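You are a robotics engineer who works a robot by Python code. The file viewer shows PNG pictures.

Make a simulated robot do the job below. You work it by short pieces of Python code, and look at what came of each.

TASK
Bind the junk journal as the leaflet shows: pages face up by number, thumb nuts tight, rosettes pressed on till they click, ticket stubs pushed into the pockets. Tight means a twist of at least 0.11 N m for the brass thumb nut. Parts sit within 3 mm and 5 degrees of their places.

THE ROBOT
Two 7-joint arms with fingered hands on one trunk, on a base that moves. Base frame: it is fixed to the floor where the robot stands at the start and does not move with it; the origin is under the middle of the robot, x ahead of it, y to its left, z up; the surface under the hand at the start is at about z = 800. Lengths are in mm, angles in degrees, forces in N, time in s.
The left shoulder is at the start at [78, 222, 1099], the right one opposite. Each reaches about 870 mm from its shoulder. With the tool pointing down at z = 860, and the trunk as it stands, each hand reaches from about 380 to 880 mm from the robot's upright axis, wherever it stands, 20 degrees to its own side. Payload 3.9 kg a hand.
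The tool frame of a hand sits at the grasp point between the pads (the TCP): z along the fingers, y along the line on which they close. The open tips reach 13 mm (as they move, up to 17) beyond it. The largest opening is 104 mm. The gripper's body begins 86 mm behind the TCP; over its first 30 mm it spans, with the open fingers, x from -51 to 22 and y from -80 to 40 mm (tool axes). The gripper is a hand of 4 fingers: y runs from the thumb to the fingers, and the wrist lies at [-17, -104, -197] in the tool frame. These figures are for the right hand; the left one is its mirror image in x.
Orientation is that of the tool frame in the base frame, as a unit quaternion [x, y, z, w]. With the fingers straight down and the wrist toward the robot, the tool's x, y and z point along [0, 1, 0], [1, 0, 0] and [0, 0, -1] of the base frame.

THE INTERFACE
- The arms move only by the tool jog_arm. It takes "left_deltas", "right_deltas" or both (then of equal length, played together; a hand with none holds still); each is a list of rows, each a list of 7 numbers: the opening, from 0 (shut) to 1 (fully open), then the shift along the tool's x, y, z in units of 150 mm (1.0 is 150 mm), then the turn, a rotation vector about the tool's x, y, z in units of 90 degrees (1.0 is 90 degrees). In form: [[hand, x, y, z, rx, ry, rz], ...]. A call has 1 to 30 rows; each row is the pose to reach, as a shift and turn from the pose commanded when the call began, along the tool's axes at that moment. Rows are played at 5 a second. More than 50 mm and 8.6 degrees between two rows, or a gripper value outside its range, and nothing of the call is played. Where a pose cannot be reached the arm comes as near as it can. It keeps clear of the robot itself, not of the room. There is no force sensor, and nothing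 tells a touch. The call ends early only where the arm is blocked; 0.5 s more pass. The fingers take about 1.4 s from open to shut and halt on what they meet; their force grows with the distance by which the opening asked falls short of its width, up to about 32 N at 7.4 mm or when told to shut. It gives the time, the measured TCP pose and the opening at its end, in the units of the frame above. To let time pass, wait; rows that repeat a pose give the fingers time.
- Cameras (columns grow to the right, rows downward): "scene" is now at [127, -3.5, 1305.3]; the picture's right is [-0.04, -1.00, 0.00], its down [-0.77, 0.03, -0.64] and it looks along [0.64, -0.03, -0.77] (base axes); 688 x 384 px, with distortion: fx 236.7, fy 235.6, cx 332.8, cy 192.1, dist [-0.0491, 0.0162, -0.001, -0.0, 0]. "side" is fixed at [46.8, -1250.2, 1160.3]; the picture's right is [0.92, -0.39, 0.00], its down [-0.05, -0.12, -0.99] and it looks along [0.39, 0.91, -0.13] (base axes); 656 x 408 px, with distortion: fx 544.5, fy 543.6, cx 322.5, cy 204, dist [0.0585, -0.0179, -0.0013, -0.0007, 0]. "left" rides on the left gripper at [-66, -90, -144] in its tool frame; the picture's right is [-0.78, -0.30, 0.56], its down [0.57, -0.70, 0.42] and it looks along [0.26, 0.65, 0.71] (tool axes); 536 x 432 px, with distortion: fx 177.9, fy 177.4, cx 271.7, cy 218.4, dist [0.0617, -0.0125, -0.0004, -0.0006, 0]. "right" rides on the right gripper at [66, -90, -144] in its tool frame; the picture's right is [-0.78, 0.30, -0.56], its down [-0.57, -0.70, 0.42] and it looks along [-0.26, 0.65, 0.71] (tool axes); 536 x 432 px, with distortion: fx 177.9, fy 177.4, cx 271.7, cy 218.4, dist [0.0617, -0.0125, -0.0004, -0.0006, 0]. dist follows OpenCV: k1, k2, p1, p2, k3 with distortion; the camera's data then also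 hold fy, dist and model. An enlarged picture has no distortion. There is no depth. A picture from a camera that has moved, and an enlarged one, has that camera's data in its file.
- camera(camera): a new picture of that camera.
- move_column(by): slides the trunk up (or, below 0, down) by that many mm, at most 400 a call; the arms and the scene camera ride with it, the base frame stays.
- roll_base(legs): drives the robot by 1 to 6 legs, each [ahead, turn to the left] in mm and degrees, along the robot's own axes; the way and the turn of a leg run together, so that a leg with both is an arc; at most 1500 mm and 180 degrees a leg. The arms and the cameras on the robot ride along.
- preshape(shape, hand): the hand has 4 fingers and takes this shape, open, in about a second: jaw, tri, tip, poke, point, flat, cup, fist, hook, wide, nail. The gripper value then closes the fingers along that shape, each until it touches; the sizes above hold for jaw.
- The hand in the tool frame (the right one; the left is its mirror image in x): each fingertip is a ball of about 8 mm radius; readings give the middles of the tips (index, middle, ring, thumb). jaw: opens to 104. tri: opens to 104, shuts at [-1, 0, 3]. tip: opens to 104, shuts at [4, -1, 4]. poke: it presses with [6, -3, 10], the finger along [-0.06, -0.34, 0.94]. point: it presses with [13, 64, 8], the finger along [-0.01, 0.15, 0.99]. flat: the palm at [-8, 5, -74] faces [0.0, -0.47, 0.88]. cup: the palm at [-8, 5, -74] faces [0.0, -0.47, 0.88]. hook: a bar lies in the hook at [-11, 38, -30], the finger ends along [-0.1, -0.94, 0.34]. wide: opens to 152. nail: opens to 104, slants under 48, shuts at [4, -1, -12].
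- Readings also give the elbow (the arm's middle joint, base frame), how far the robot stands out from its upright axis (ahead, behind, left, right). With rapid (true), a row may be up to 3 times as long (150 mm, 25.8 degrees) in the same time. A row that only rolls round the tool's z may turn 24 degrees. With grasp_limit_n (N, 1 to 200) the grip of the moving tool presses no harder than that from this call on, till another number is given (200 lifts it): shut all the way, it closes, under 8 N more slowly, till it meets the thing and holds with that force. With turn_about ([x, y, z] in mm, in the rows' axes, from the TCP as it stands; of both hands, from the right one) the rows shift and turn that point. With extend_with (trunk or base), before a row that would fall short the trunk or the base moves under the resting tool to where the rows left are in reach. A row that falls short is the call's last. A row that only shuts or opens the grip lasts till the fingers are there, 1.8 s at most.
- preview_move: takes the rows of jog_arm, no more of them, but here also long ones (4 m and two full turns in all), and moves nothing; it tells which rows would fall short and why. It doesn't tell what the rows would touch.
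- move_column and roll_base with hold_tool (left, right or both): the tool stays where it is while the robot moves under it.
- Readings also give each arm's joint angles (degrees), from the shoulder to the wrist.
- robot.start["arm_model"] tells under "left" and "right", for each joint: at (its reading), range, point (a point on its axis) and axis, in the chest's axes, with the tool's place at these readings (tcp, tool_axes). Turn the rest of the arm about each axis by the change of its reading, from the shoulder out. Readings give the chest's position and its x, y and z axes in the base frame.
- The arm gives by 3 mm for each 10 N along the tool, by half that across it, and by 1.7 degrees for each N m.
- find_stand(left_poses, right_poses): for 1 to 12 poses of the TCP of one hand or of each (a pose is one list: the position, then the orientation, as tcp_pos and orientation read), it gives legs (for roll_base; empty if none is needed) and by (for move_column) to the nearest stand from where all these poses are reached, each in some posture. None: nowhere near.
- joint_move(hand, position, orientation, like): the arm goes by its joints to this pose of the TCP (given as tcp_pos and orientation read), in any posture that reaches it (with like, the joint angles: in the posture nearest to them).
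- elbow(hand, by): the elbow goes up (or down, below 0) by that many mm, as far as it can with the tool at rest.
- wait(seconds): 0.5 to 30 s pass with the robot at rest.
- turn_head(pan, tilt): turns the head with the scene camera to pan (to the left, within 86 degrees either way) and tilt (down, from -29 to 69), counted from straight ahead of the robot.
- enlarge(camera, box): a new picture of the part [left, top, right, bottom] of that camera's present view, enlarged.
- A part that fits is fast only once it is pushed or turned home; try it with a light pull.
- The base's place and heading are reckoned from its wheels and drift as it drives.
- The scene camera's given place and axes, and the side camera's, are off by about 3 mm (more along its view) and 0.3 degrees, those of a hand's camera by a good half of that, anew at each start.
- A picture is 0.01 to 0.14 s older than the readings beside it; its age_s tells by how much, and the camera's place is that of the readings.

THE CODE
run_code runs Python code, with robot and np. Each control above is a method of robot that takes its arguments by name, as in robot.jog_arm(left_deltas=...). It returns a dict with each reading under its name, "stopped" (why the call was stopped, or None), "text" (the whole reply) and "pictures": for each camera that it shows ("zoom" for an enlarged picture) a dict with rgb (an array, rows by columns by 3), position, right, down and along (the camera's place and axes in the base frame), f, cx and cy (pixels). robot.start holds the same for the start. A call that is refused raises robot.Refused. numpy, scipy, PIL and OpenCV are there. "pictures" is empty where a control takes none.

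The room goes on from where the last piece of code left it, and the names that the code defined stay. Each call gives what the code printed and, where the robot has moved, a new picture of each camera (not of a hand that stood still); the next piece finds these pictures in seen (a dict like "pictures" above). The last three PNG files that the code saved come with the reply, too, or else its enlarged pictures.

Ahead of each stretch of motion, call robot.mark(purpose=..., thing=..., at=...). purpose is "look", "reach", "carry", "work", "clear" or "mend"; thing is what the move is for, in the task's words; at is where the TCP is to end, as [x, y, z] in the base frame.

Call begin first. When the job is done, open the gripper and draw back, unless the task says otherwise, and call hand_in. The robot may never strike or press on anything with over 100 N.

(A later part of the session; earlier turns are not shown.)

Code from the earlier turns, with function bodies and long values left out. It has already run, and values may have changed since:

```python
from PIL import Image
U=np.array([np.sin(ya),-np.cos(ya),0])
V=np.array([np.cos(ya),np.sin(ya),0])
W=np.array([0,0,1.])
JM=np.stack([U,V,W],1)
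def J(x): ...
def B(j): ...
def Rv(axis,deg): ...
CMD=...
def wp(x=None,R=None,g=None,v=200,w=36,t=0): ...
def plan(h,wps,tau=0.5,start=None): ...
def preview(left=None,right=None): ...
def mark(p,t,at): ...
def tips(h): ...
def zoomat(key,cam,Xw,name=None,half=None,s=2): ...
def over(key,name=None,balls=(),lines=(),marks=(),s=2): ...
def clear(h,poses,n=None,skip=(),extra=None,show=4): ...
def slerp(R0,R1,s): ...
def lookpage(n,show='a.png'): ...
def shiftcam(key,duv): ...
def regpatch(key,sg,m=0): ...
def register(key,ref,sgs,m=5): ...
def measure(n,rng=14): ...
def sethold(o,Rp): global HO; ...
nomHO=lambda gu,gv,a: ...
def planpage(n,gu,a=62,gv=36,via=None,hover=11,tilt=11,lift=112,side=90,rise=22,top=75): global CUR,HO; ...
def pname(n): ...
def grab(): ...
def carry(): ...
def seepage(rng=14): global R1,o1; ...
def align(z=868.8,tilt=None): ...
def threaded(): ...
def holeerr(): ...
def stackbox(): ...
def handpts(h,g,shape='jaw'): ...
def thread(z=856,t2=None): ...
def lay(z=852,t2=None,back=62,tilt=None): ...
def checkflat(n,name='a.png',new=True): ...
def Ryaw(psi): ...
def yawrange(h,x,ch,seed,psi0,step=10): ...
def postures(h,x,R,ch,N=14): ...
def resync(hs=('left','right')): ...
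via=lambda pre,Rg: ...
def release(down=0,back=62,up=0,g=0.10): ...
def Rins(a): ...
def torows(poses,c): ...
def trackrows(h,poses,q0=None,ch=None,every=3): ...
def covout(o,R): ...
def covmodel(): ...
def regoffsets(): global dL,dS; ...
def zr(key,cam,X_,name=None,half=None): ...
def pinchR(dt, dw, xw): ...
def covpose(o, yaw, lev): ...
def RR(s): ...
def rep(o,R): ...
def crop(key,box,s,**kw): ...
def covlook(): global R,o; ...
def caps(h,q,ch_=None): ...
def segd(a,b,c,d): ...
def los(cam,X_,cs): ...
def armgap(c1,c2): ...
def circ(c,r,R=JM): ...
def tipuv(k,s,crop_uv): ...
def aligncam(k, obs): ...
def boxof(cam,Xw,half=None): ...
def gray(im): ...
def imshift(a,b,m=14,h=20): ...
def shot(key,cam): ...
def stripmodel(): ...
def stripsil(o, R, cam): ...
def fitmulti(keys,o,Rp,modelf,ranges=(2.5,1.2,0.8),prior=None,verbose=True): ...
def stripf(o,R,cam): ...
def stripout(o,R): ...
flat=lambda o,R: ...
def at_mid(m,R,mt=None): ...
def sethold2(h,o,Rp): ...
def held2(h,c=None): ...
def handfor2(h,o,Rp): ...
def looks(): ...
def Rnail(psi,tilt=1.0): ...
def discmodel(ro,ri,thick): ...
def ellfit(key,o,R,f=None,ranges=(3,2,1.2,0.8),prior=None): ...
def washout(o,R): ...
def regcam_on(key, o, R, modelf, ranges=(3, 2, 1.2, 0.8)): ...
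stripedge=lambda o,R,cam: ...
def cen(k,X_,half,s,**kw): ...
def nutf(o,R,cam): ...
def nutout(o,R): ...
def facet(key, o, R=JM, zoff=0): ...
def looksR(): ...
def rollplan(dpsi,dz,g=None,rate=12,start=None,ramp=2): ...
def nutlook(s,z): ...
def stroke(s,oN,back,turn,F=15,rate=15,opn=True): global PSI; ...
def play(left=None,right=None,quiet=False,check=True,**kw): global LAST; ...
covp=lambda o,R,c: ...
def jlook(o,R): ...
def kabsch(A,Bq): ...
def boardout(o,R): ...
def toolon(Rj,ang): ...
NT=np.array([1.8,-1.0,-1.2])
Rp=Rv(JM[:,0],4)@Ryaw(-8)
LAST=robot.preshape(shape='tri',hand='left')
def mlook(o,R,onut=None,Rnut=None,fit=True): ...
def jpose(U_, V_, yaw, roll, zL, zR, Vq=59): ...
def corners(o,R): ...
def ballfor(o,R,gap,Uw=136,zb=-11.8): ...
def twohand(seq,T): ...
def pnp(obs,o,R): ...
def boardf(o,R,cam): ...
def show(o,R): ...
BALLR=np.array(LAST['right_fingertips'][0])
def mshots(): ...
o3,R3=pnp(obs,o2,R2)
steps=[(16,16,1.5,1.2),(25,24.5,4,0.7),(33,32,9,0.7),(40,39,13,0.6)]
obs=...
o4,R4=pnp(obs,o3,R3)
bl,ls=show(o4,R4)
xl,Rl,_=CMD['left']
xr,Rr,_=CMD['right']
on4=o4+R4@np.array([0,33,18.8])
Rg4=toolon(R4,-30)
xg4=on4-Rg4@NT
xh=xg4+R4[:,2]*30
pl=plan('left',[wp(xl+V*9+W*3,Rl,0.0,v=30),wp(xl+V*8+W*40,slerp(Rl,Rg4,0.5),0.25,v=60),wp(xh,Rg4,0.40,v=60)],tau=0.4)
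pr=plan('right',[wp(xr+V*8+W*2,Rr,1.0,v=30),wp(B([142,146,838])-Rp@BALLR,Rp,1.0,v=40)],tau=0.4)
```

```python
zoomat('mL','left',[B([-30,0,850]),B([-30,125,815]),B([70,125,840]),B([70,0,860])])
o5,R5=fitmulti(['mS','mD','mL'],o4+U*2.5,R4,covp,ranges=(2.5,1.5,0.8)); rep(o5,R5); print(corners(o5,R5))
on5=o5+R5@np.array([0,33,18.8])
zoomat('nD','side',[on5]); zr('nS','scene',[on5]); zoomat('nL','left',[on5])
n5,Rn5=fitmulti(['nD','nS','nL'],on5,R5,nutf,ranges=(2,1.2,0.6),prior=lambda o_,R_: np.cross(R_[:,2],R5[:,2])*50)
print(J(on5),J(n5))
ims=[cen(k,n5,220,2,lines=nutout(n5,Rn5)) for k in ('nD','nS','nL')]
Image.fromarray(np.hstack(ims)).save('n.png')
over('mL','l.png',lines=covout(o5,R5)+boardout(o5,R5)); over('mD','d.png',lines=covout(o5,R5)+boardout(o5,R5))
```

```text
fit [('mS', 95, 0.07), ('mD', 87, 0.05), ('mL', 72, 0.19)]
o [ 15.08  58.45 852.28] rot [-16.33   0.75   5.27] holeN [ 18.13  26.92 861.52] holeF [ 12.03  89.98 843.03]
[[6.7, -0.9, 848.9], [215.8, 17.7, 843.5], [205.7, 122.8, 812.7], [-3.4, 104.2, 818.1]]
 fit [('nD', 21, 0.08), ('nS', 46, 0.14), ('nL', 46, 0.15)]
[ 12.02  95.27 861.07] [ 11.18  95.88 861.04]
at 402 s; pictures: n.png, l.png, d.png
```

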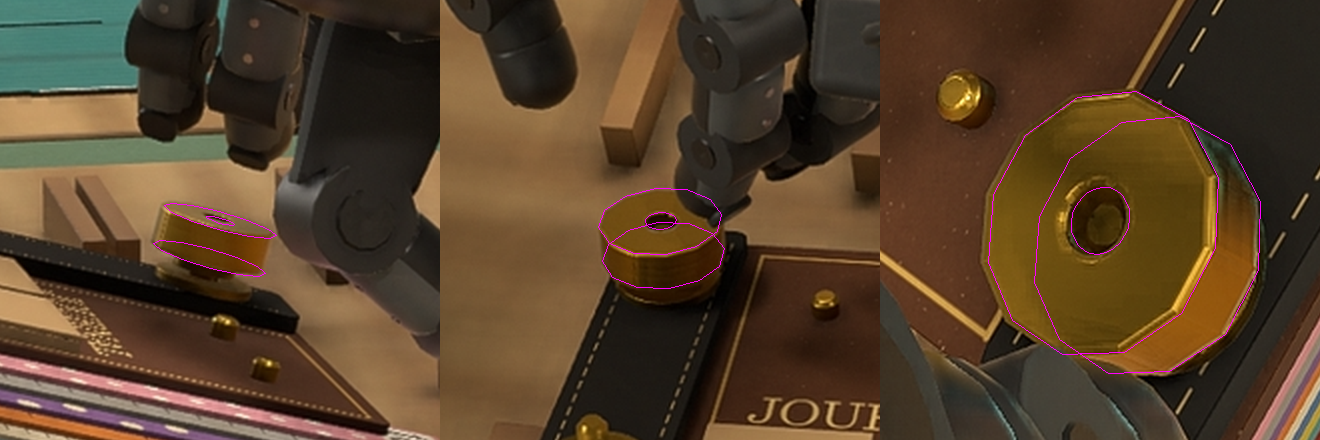

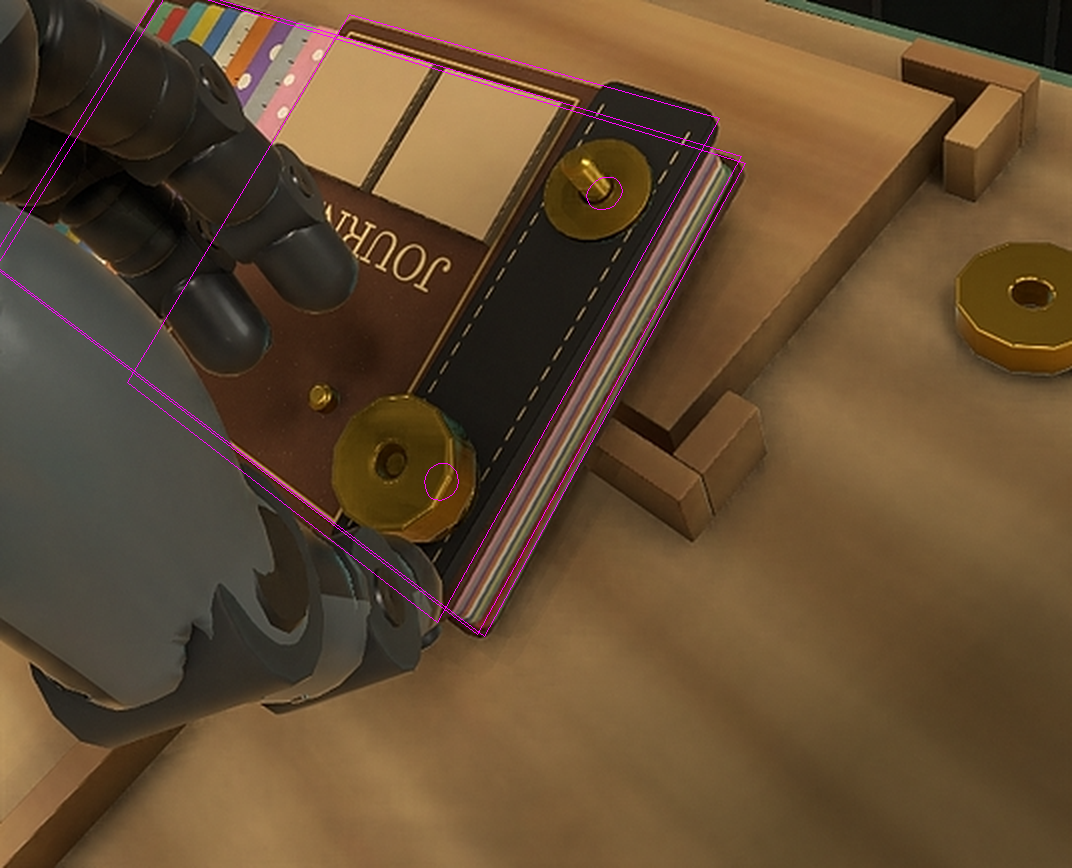

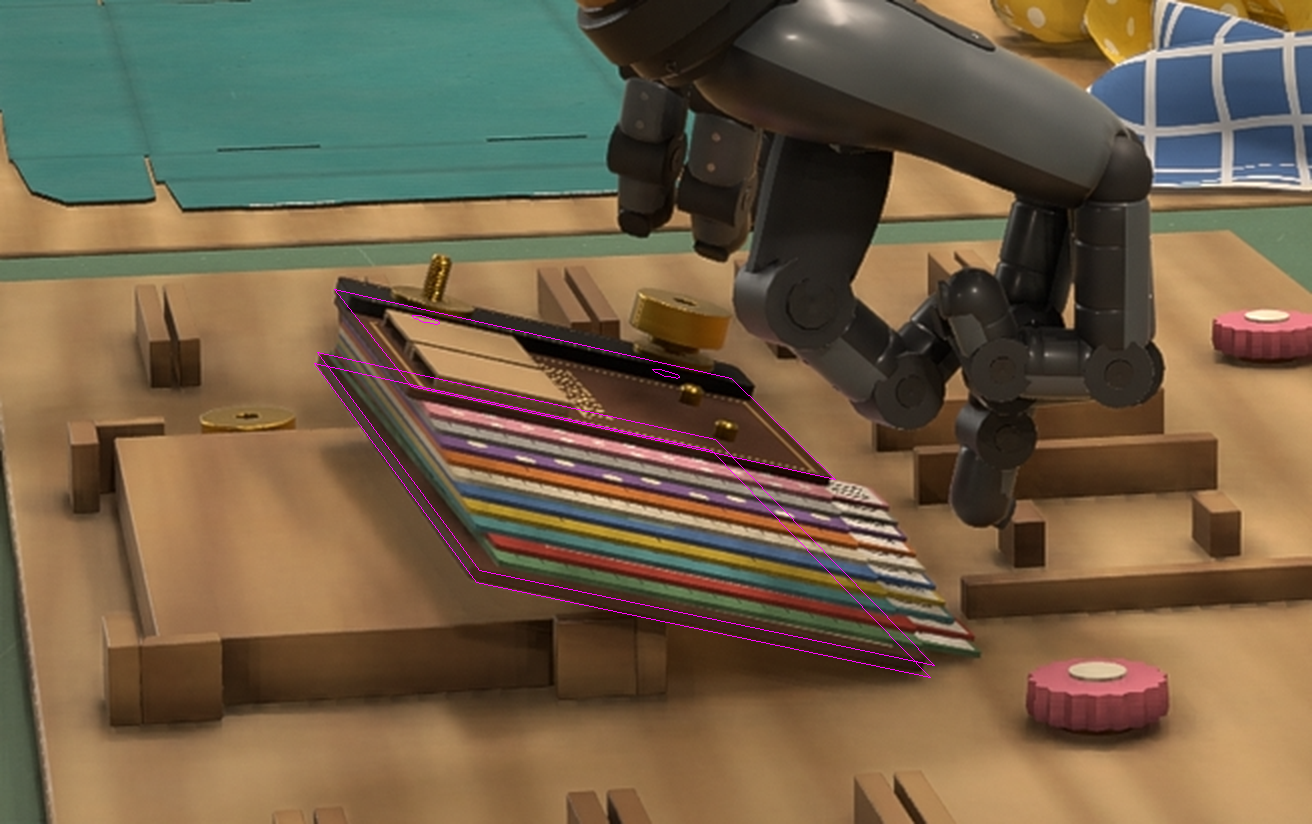

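```python
BALLR=np.array([6.6,0.2,3.4])
oB,RB=o5-U*0.6+V*0.3,Rv(W,-0.6)@R5
Rg5=toolon(RB,-30); xg5=n5-Rg5@NT+RB[:,2]*0.3
pl=plan('left',[wp(xg5+RB[:,2]*16,Rg5,0.40,v=45),wp(xg5,Rg5,0.40,v=35)],tau=0.4)
pr=plan('right',[wp(B([138,139,832])-Rp@BALLR,Rp,1.0,v=30),wp(B([138,137,820.2])-Rp@BALLR,Rp,1.0,v=25)],tau=0.4)
mark('mend','journal',xg5)
play(left=pl,right=pr)
print((tips('left')-n5)@RB, RB.T@(tips('right')[0]-oB), J(tips('right')[0]))
play(left=[(xg5,Rg5,0.0)],grasp_limit_n=14)
print((tips('left')-n5)@RB,LAST['left_fingertips'])
mshots(); show(oB,RB);
```

```text
left J [ 10.43  93.54 860.4 ] err [-0.89 -0.11 -0.36] rot [ 0.23 -0.18  0.13] gap 41.4 q [  90.   46. -110.   66.  -24.   86.   76.]
right J [144.4  138.95 822.4 ] err [-0.21  2.06 -1.2 ] rot [ 0.01 -0.09  0.04] gap 0.0 q [ 121.   40. -124.  109. -116.   51.  -66.]
t 403.5 chest [-0.7, 0.2, 1097.5] stopped None
[[ 20.5  -24.34  -5.18]
 [ 29.72  -6.91  -5.07]
 [  8.4   26.59  52.77]
 [-26.14  12.31  -4.33]] [129.92  77.6   -9.37] [137.53 140.51 818.19]
left J [ 12.29  95.53 862.  ] err [0.98 1.87 1.24] rot [ 0.45 -0.2   0.24] gap 8.5 q [  90.   46. -110.   65.  -24.   86.   76.]
t 405.0 chest [-0.7, -0.2, 1097.5] stopped None
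[[  9.64 -13.87  -4.23]
 [ 14.74   3.26  -3.38]
 [ 10.26  27.7   54.98]
 [-15.64   8.79  -2.59]] [[-7.2, 14.0, 5.0], [10.2, 9.9, 4.3], [29.7, -6.1, -53.9], [-0.1, -19.2, 3.4]]
at 405 s; pictures: scene, right, left, side, s.png, d.png
```

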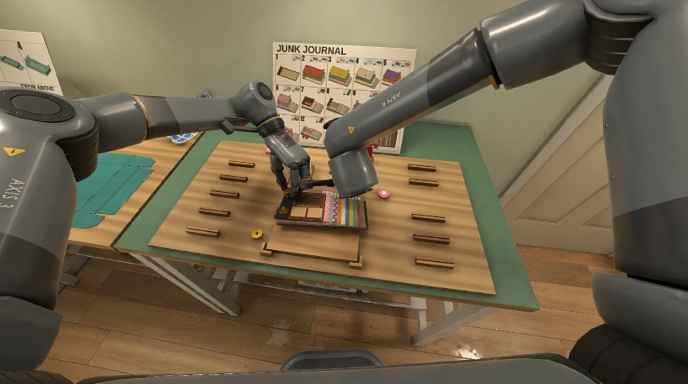

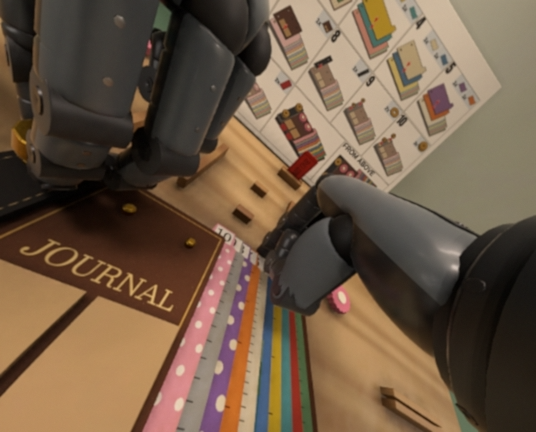

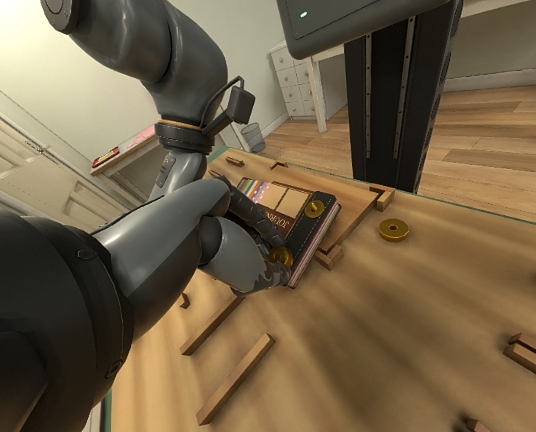

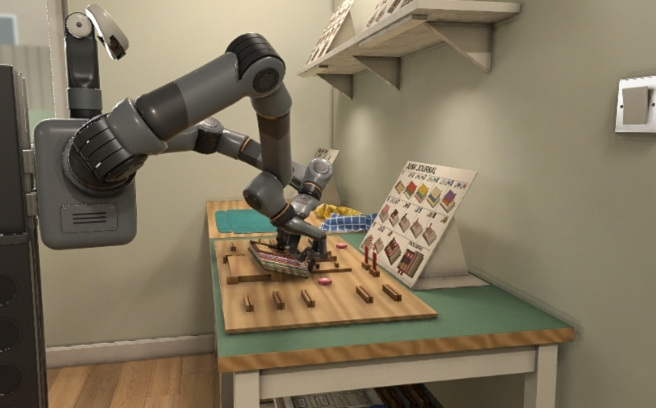

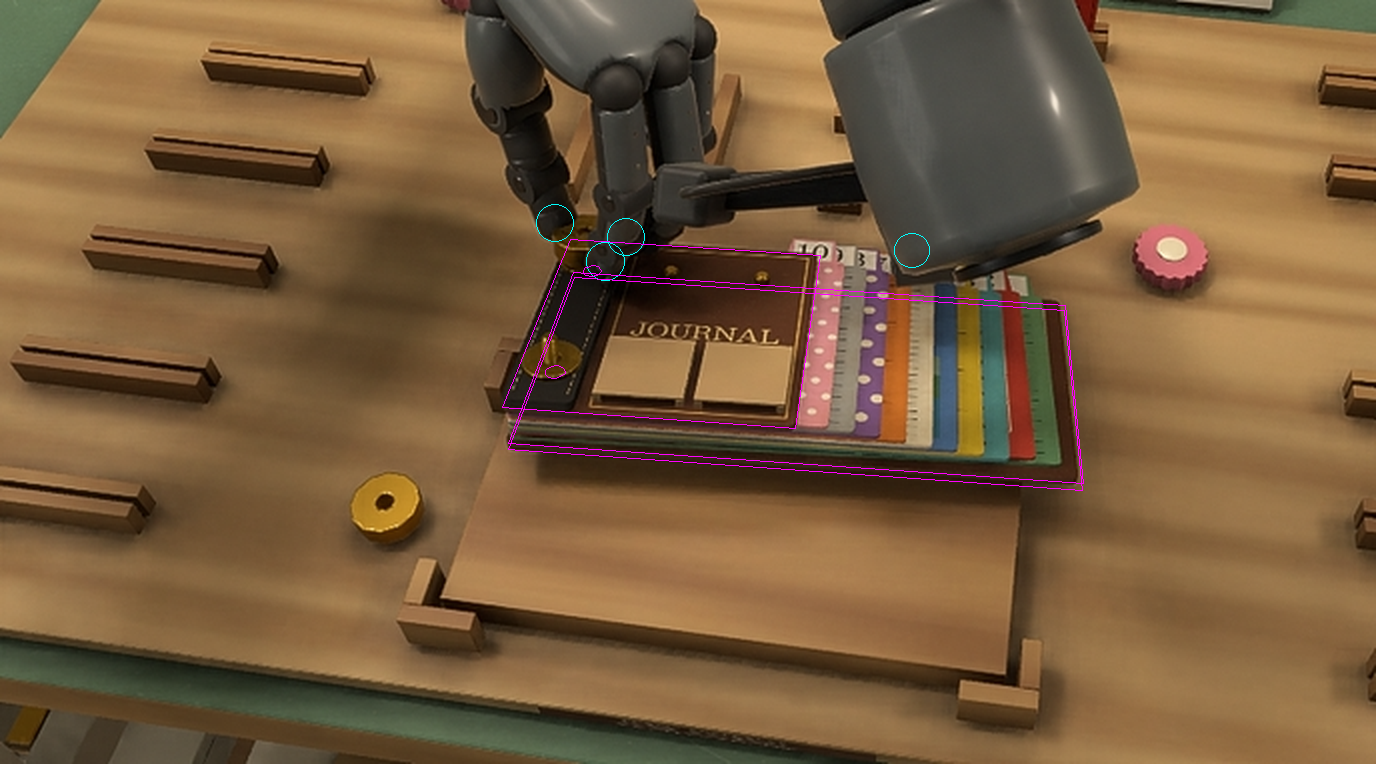

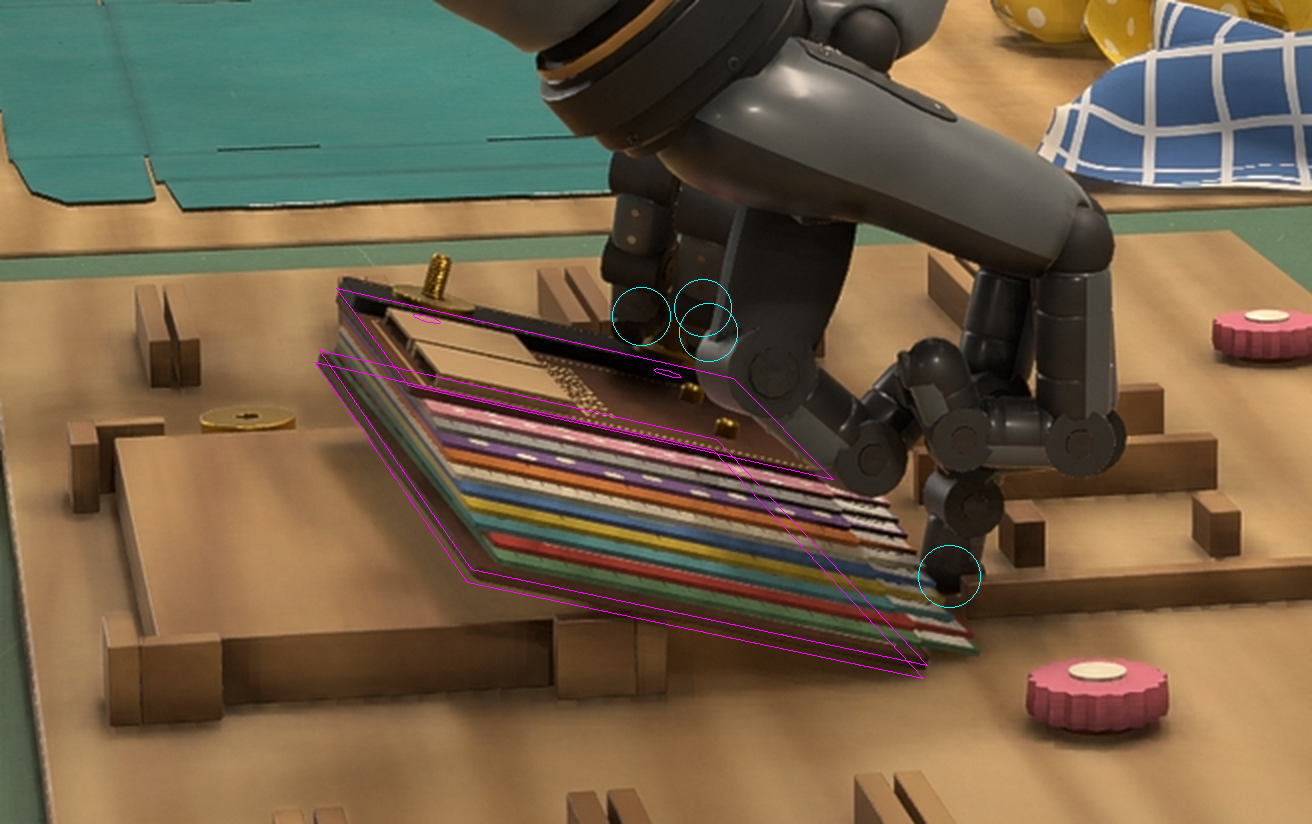

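```python
r=robot.camera(camera='left'); print(r['text'][:1500]); print([k for k in r.keys()])
zoomat('nL','left',[n5],'l.png',half=30); zoomat('nR','right',[n5,n5+U*20],'r.png'); zr('nS','scene',[n5],'s.png')
```

```text
taken
['stopped', 'text', 'taken', 'pictures']
at 406 s; pictures: l.png, r.png, s.png
```

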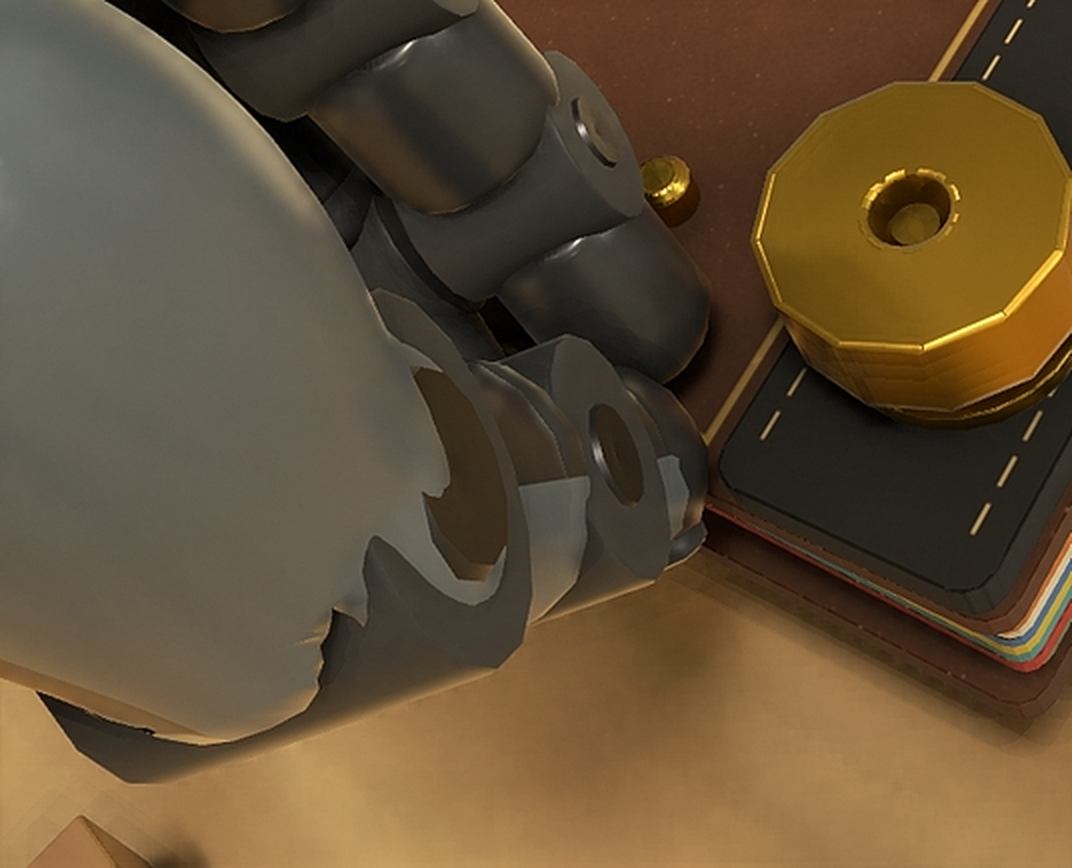

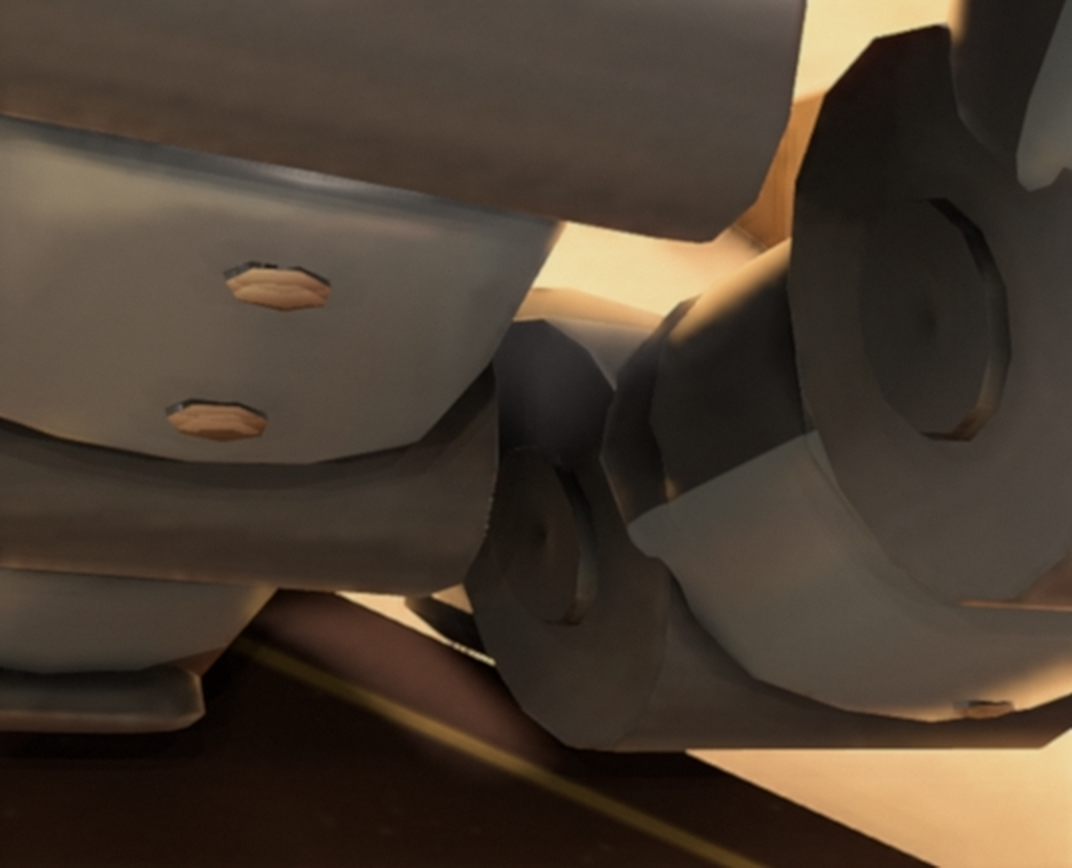

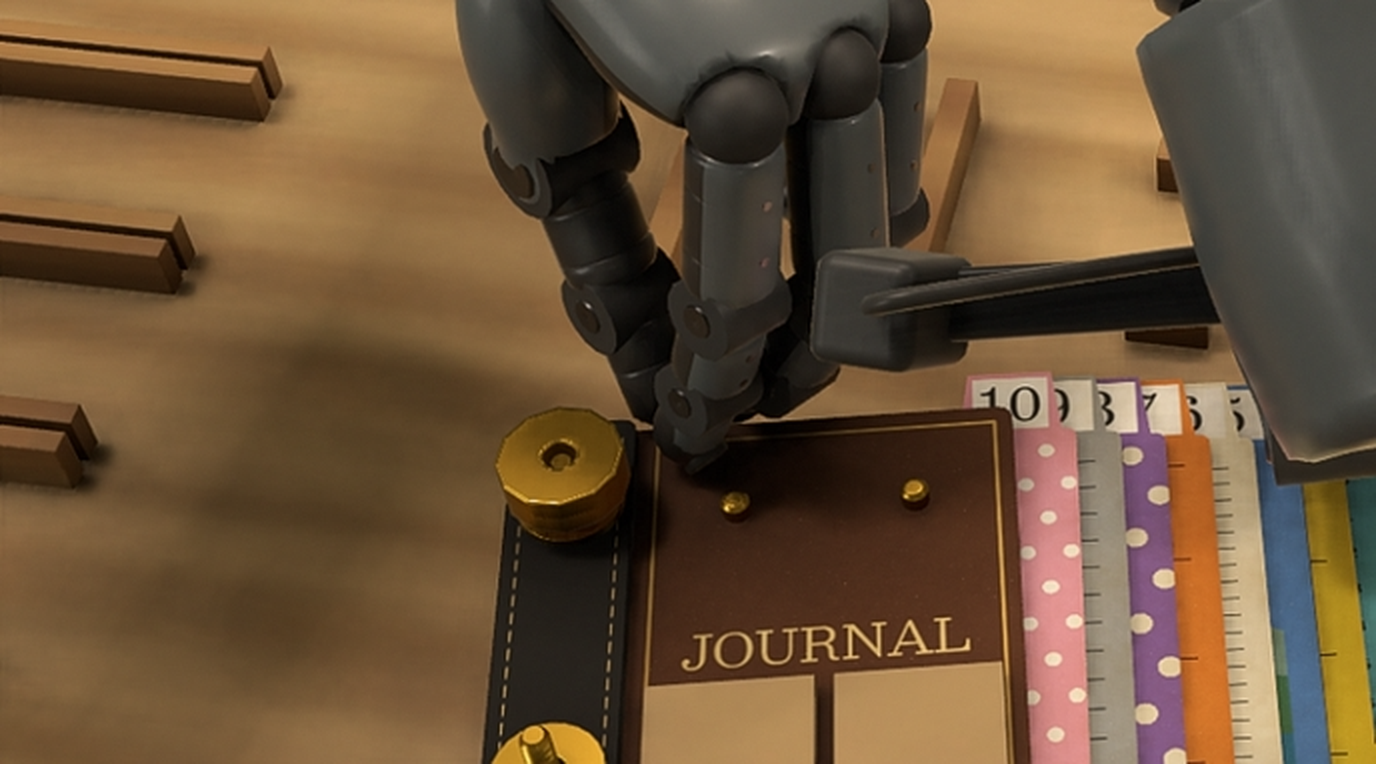

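```python
mshots(); over('mS','s.png'); over('mD','d.png')
zoomat('mL','left',[B([-40,-30,850]),B([-40,125,815]),B([70,125,840]),B([70,-30,860])],'l.png')
```

```text
at 406 s; pictures: s.png, d.png, l.png
```

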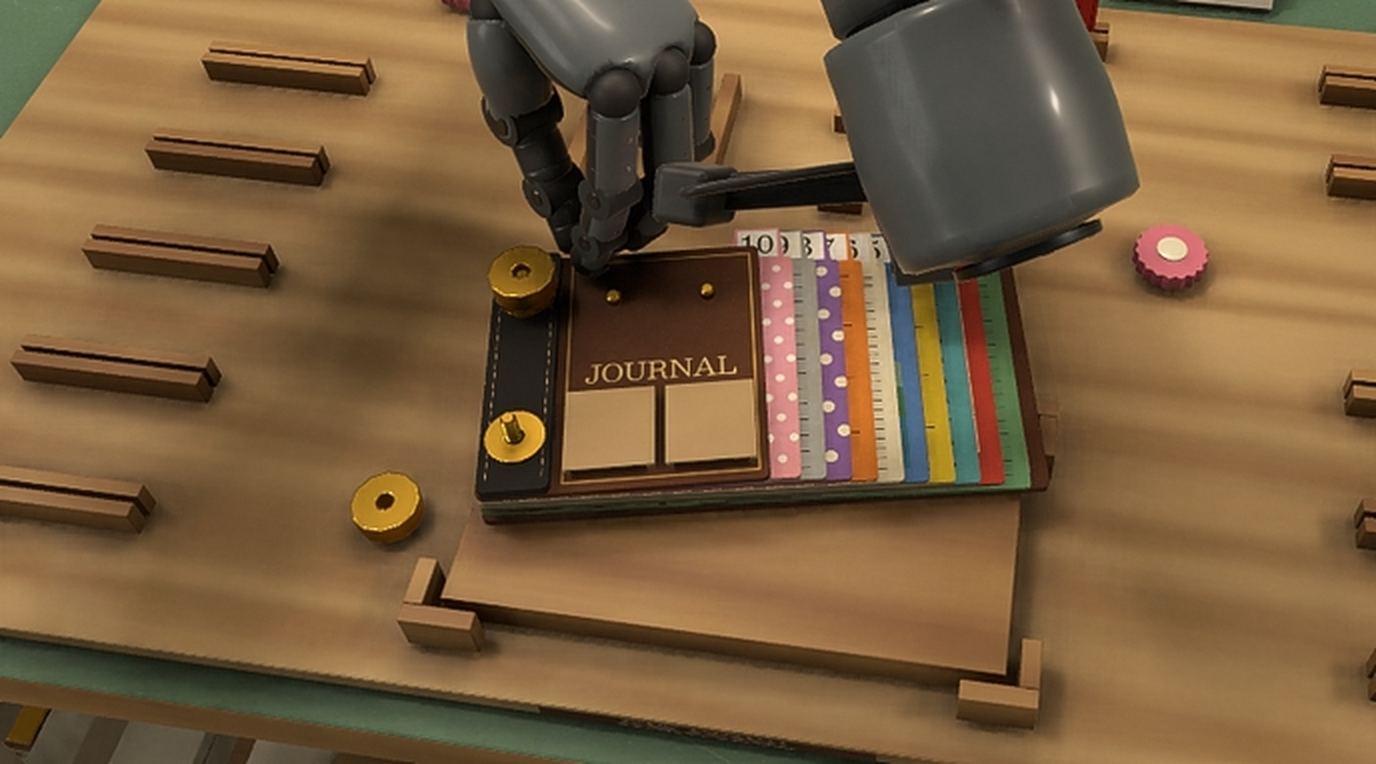

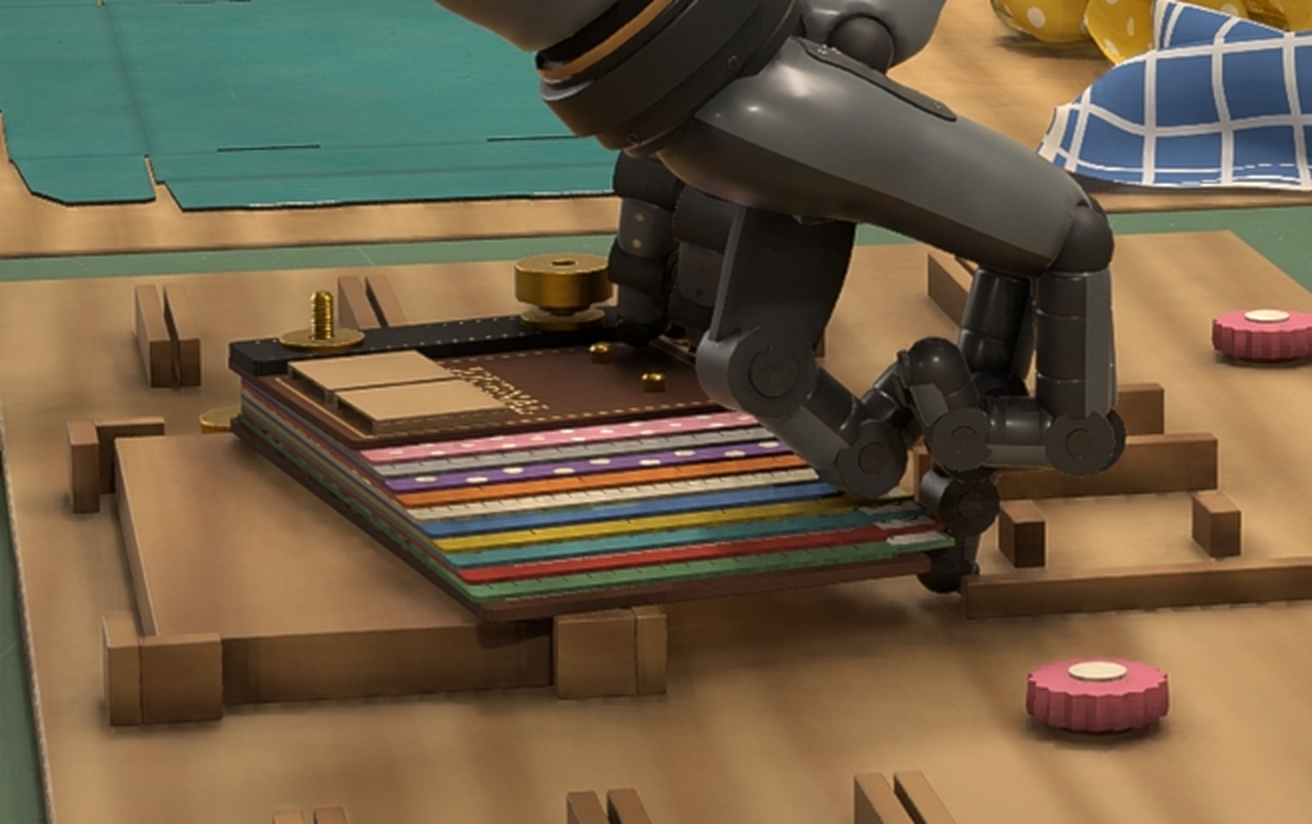

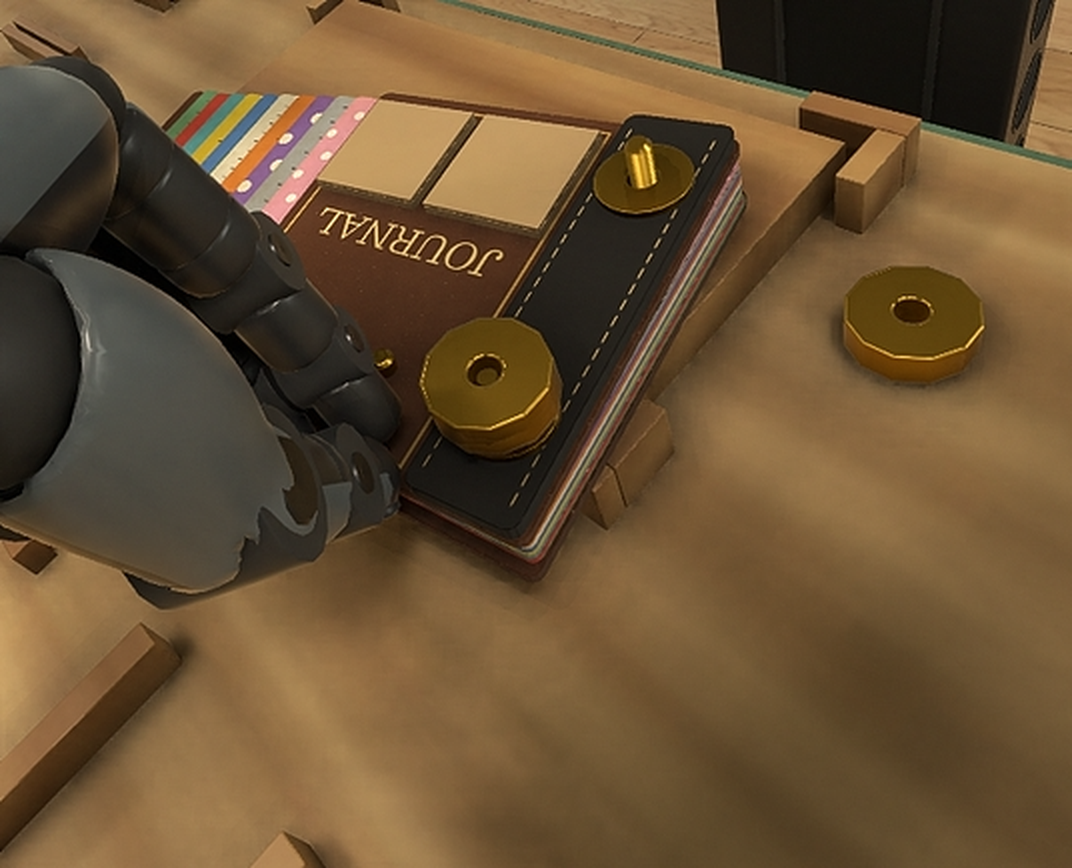

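```python
obs=[('mS',(196.5,-55,-16.9),(1050,488)),('mD',(196.5,-55,-16.9),(483,605)),('mD',(196.5,55,-16.9),(925,557)),
('mS',(0,-33,17),(509,418)),('mD',(0,-33,17),(321,292)),('mS',(33.7,31,3.8),(613,294)),('mS',(71,31,3.8),(707,288)),('mD',(71,31,3.8),(654,375)),('mD',(33.7,31,3.8),(601,344)),('mS',(0,33,18.8),(520,270)),('mD',(0,33,18.8),(563,263)),('mD',(-13.5,-55,-16.9),(231,422))]
o6,R6=pnp(obs,o5,R5); rep(o6,R6); print(corners(o6,R6))
o6c,R6c=fitmulti(['mS','mD','mL'],o6,R6,covp,ranges=(2,1.5,0.8)); rep(o6c,R6c); print(corners(o6c,R6c))
bl,ls=show(o6,R6); over('mL','l.png',lines=ls)
print(R6.T@(tips('right')[0]-o6))
```

```text
[ 1.2  1.1 -2.4  1.8  6.  -2.  -3.9 -0.6  1.7  1.1  0.2  0.1  1.2  1.3 -3.7 -1.6  0.2  1.4  0.5  0.6  2.1  1.6 -2.  -2.8]
o [ -0.1   33.86 850.39] rot [ 0.29 -0.39 11.7 ] holeN [  6.59   1.55 850.24] holeF [ -6.79  66.18 850.53]
[[-2.0, -22.6, 830.2], [203.6, 20.0, 831.7], [181.3, 127.7, 832.2], [-24.3, 85.1, 830.6]]
 fit [('mS', 102, 0.06), ('mD', 60, 0.09), ('mL', 81, 0.07)]
o [  0.77  32.61 850.99] rot [-0.15 -0.38 13.39] holeN [  8.41   0.5  851.1 ] holeF [ -6.87  64.71 850.87]
[[0.5, -24.1, 831.2], [204.8, 24.6, 832.5], [179.3, 131.6, 832.1], [-25.0, 82.9, 830.8]]
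[156.56  76.47 -33.67]
at 406 s; pictures: s.png, d.png, l.png
```

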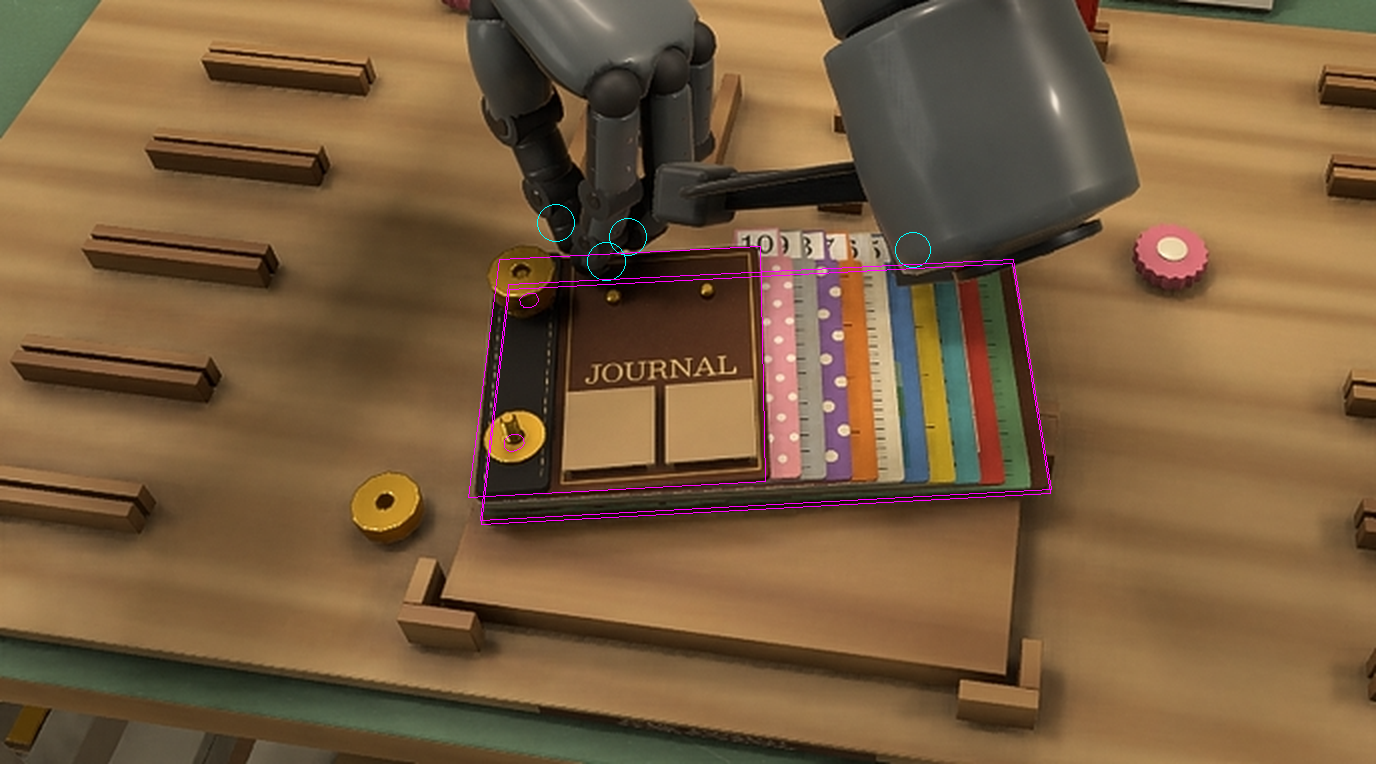

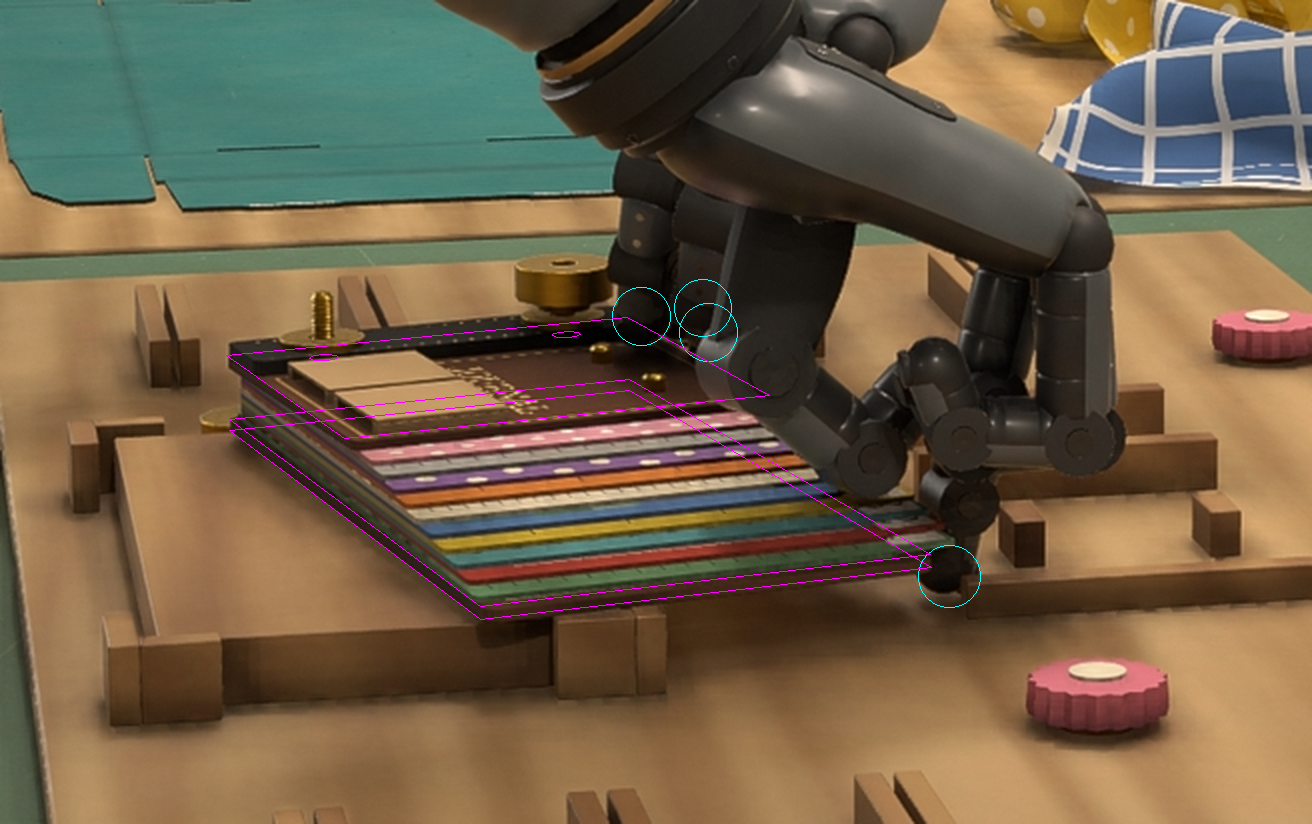

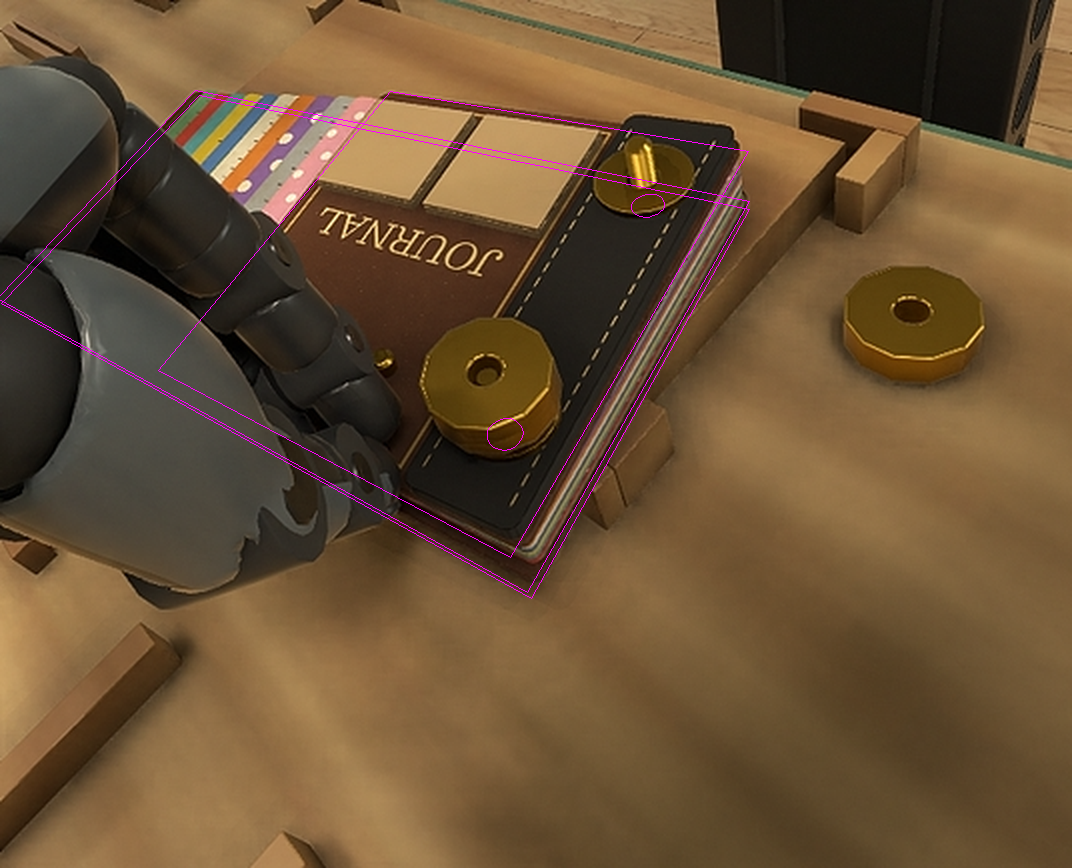

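```python
xl,Rl,_=CMD['left']; xr,Rr,_=CMD['right']
RLc=Rv(V,-5)@Ryaw(285)
xLh=B([-22,108,885])
pl=plan('left',[wp(xl+V*4+W*22,Rl,0.0,v=50),wp(xLh,RLc,0.30,v=70)],tau=0.4)
def pz(U_,V_,yaw): return B([U_,V_,851]),JM@Rv([0,0,1],yaw)
bp=lambda p,v_: p[0]+p[1]@np.array([161,v_,-12.3])
pts=[xr+Rp@BALLR+V*5+W*3, bp(pz(0,33.5,11.7),78)+[0,0,0], bp(pz(-1,33,8),72.5), bp(pz(-2,32,4),72), bp(pz(-3,31,0),71.5)]
print(J(pts))
pr=plan('right',[wp(t=0.3)]+[wp(p-Rp@BALLR,Rp,1.0,v=v_) for p,v_ in zip(pts,(30,35,18,18,18))],tau=0.4)
preview(left=pl,right=pr)
mark('mend','journal',pr[-1][0])
play(left=pl,right=pr)
def mshots():
    zr('mS','scene',[B([-50,-70,825]),B([-50,125,860]),B([215,125,840]),B([215,-70,825])])
    zoomat('mD','side',[B([-20,-65,825]),B([0,100,885]),B([200,100,825]),B([200,-65,825])])
    zoomat('mL','left',[B([-30,-65,825]),B([-30,100,825]),B([50,100,860]),B([50,-65,860])])
mshots(); bl,ls=show(*pz(-3,31,0)); over('mL','l.png',lines=ls)
```

```text
[[138.   142.   823.2 ]
 [141.84 142.53 838.7 ]
 [148.34 127.2  838.7 ]
 [153.59 115.06 838.7 ]
 [158.   102.5  838.7 ]]
19 rows: every row is in reach
left fingertips at the last pose, as now bent (base frame): [[523.0, 110.0, 882.0], [540.0, 117.0, 881.0], [556.0, 138.0, 937.0], [526.0, 125.0, 882.0]]
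right fingertips at the last pose, as now bent (base frame): [[491.0, -59.0, 838.0], [480.0, -75.0, 888.0], [474.0, -93.0, 896.0], [483.0, -57.0, 882.0]]
left J [-22.68 108.09 884.5 ] err [-0.68  0.09 -0.5 ] rot [-0.05  0.04 -0.06] gap 30.1 q [  95.   76. -113.  100.  -29.   38.  109.]
right J [165.03 103.89 840.8 ] err [ 0.43  1.51 -1.3 ] rot [ 0.01 -0.09  0.04] gap 0.0 q [ 125.   44. -125.  119. -116.   53.  -62.]
t 410.7 chest [-0.8, 0.4, 1096.4] stopped None
at 411 s; pictures: scene, right, left, side, s.png, d.png, l.png
```

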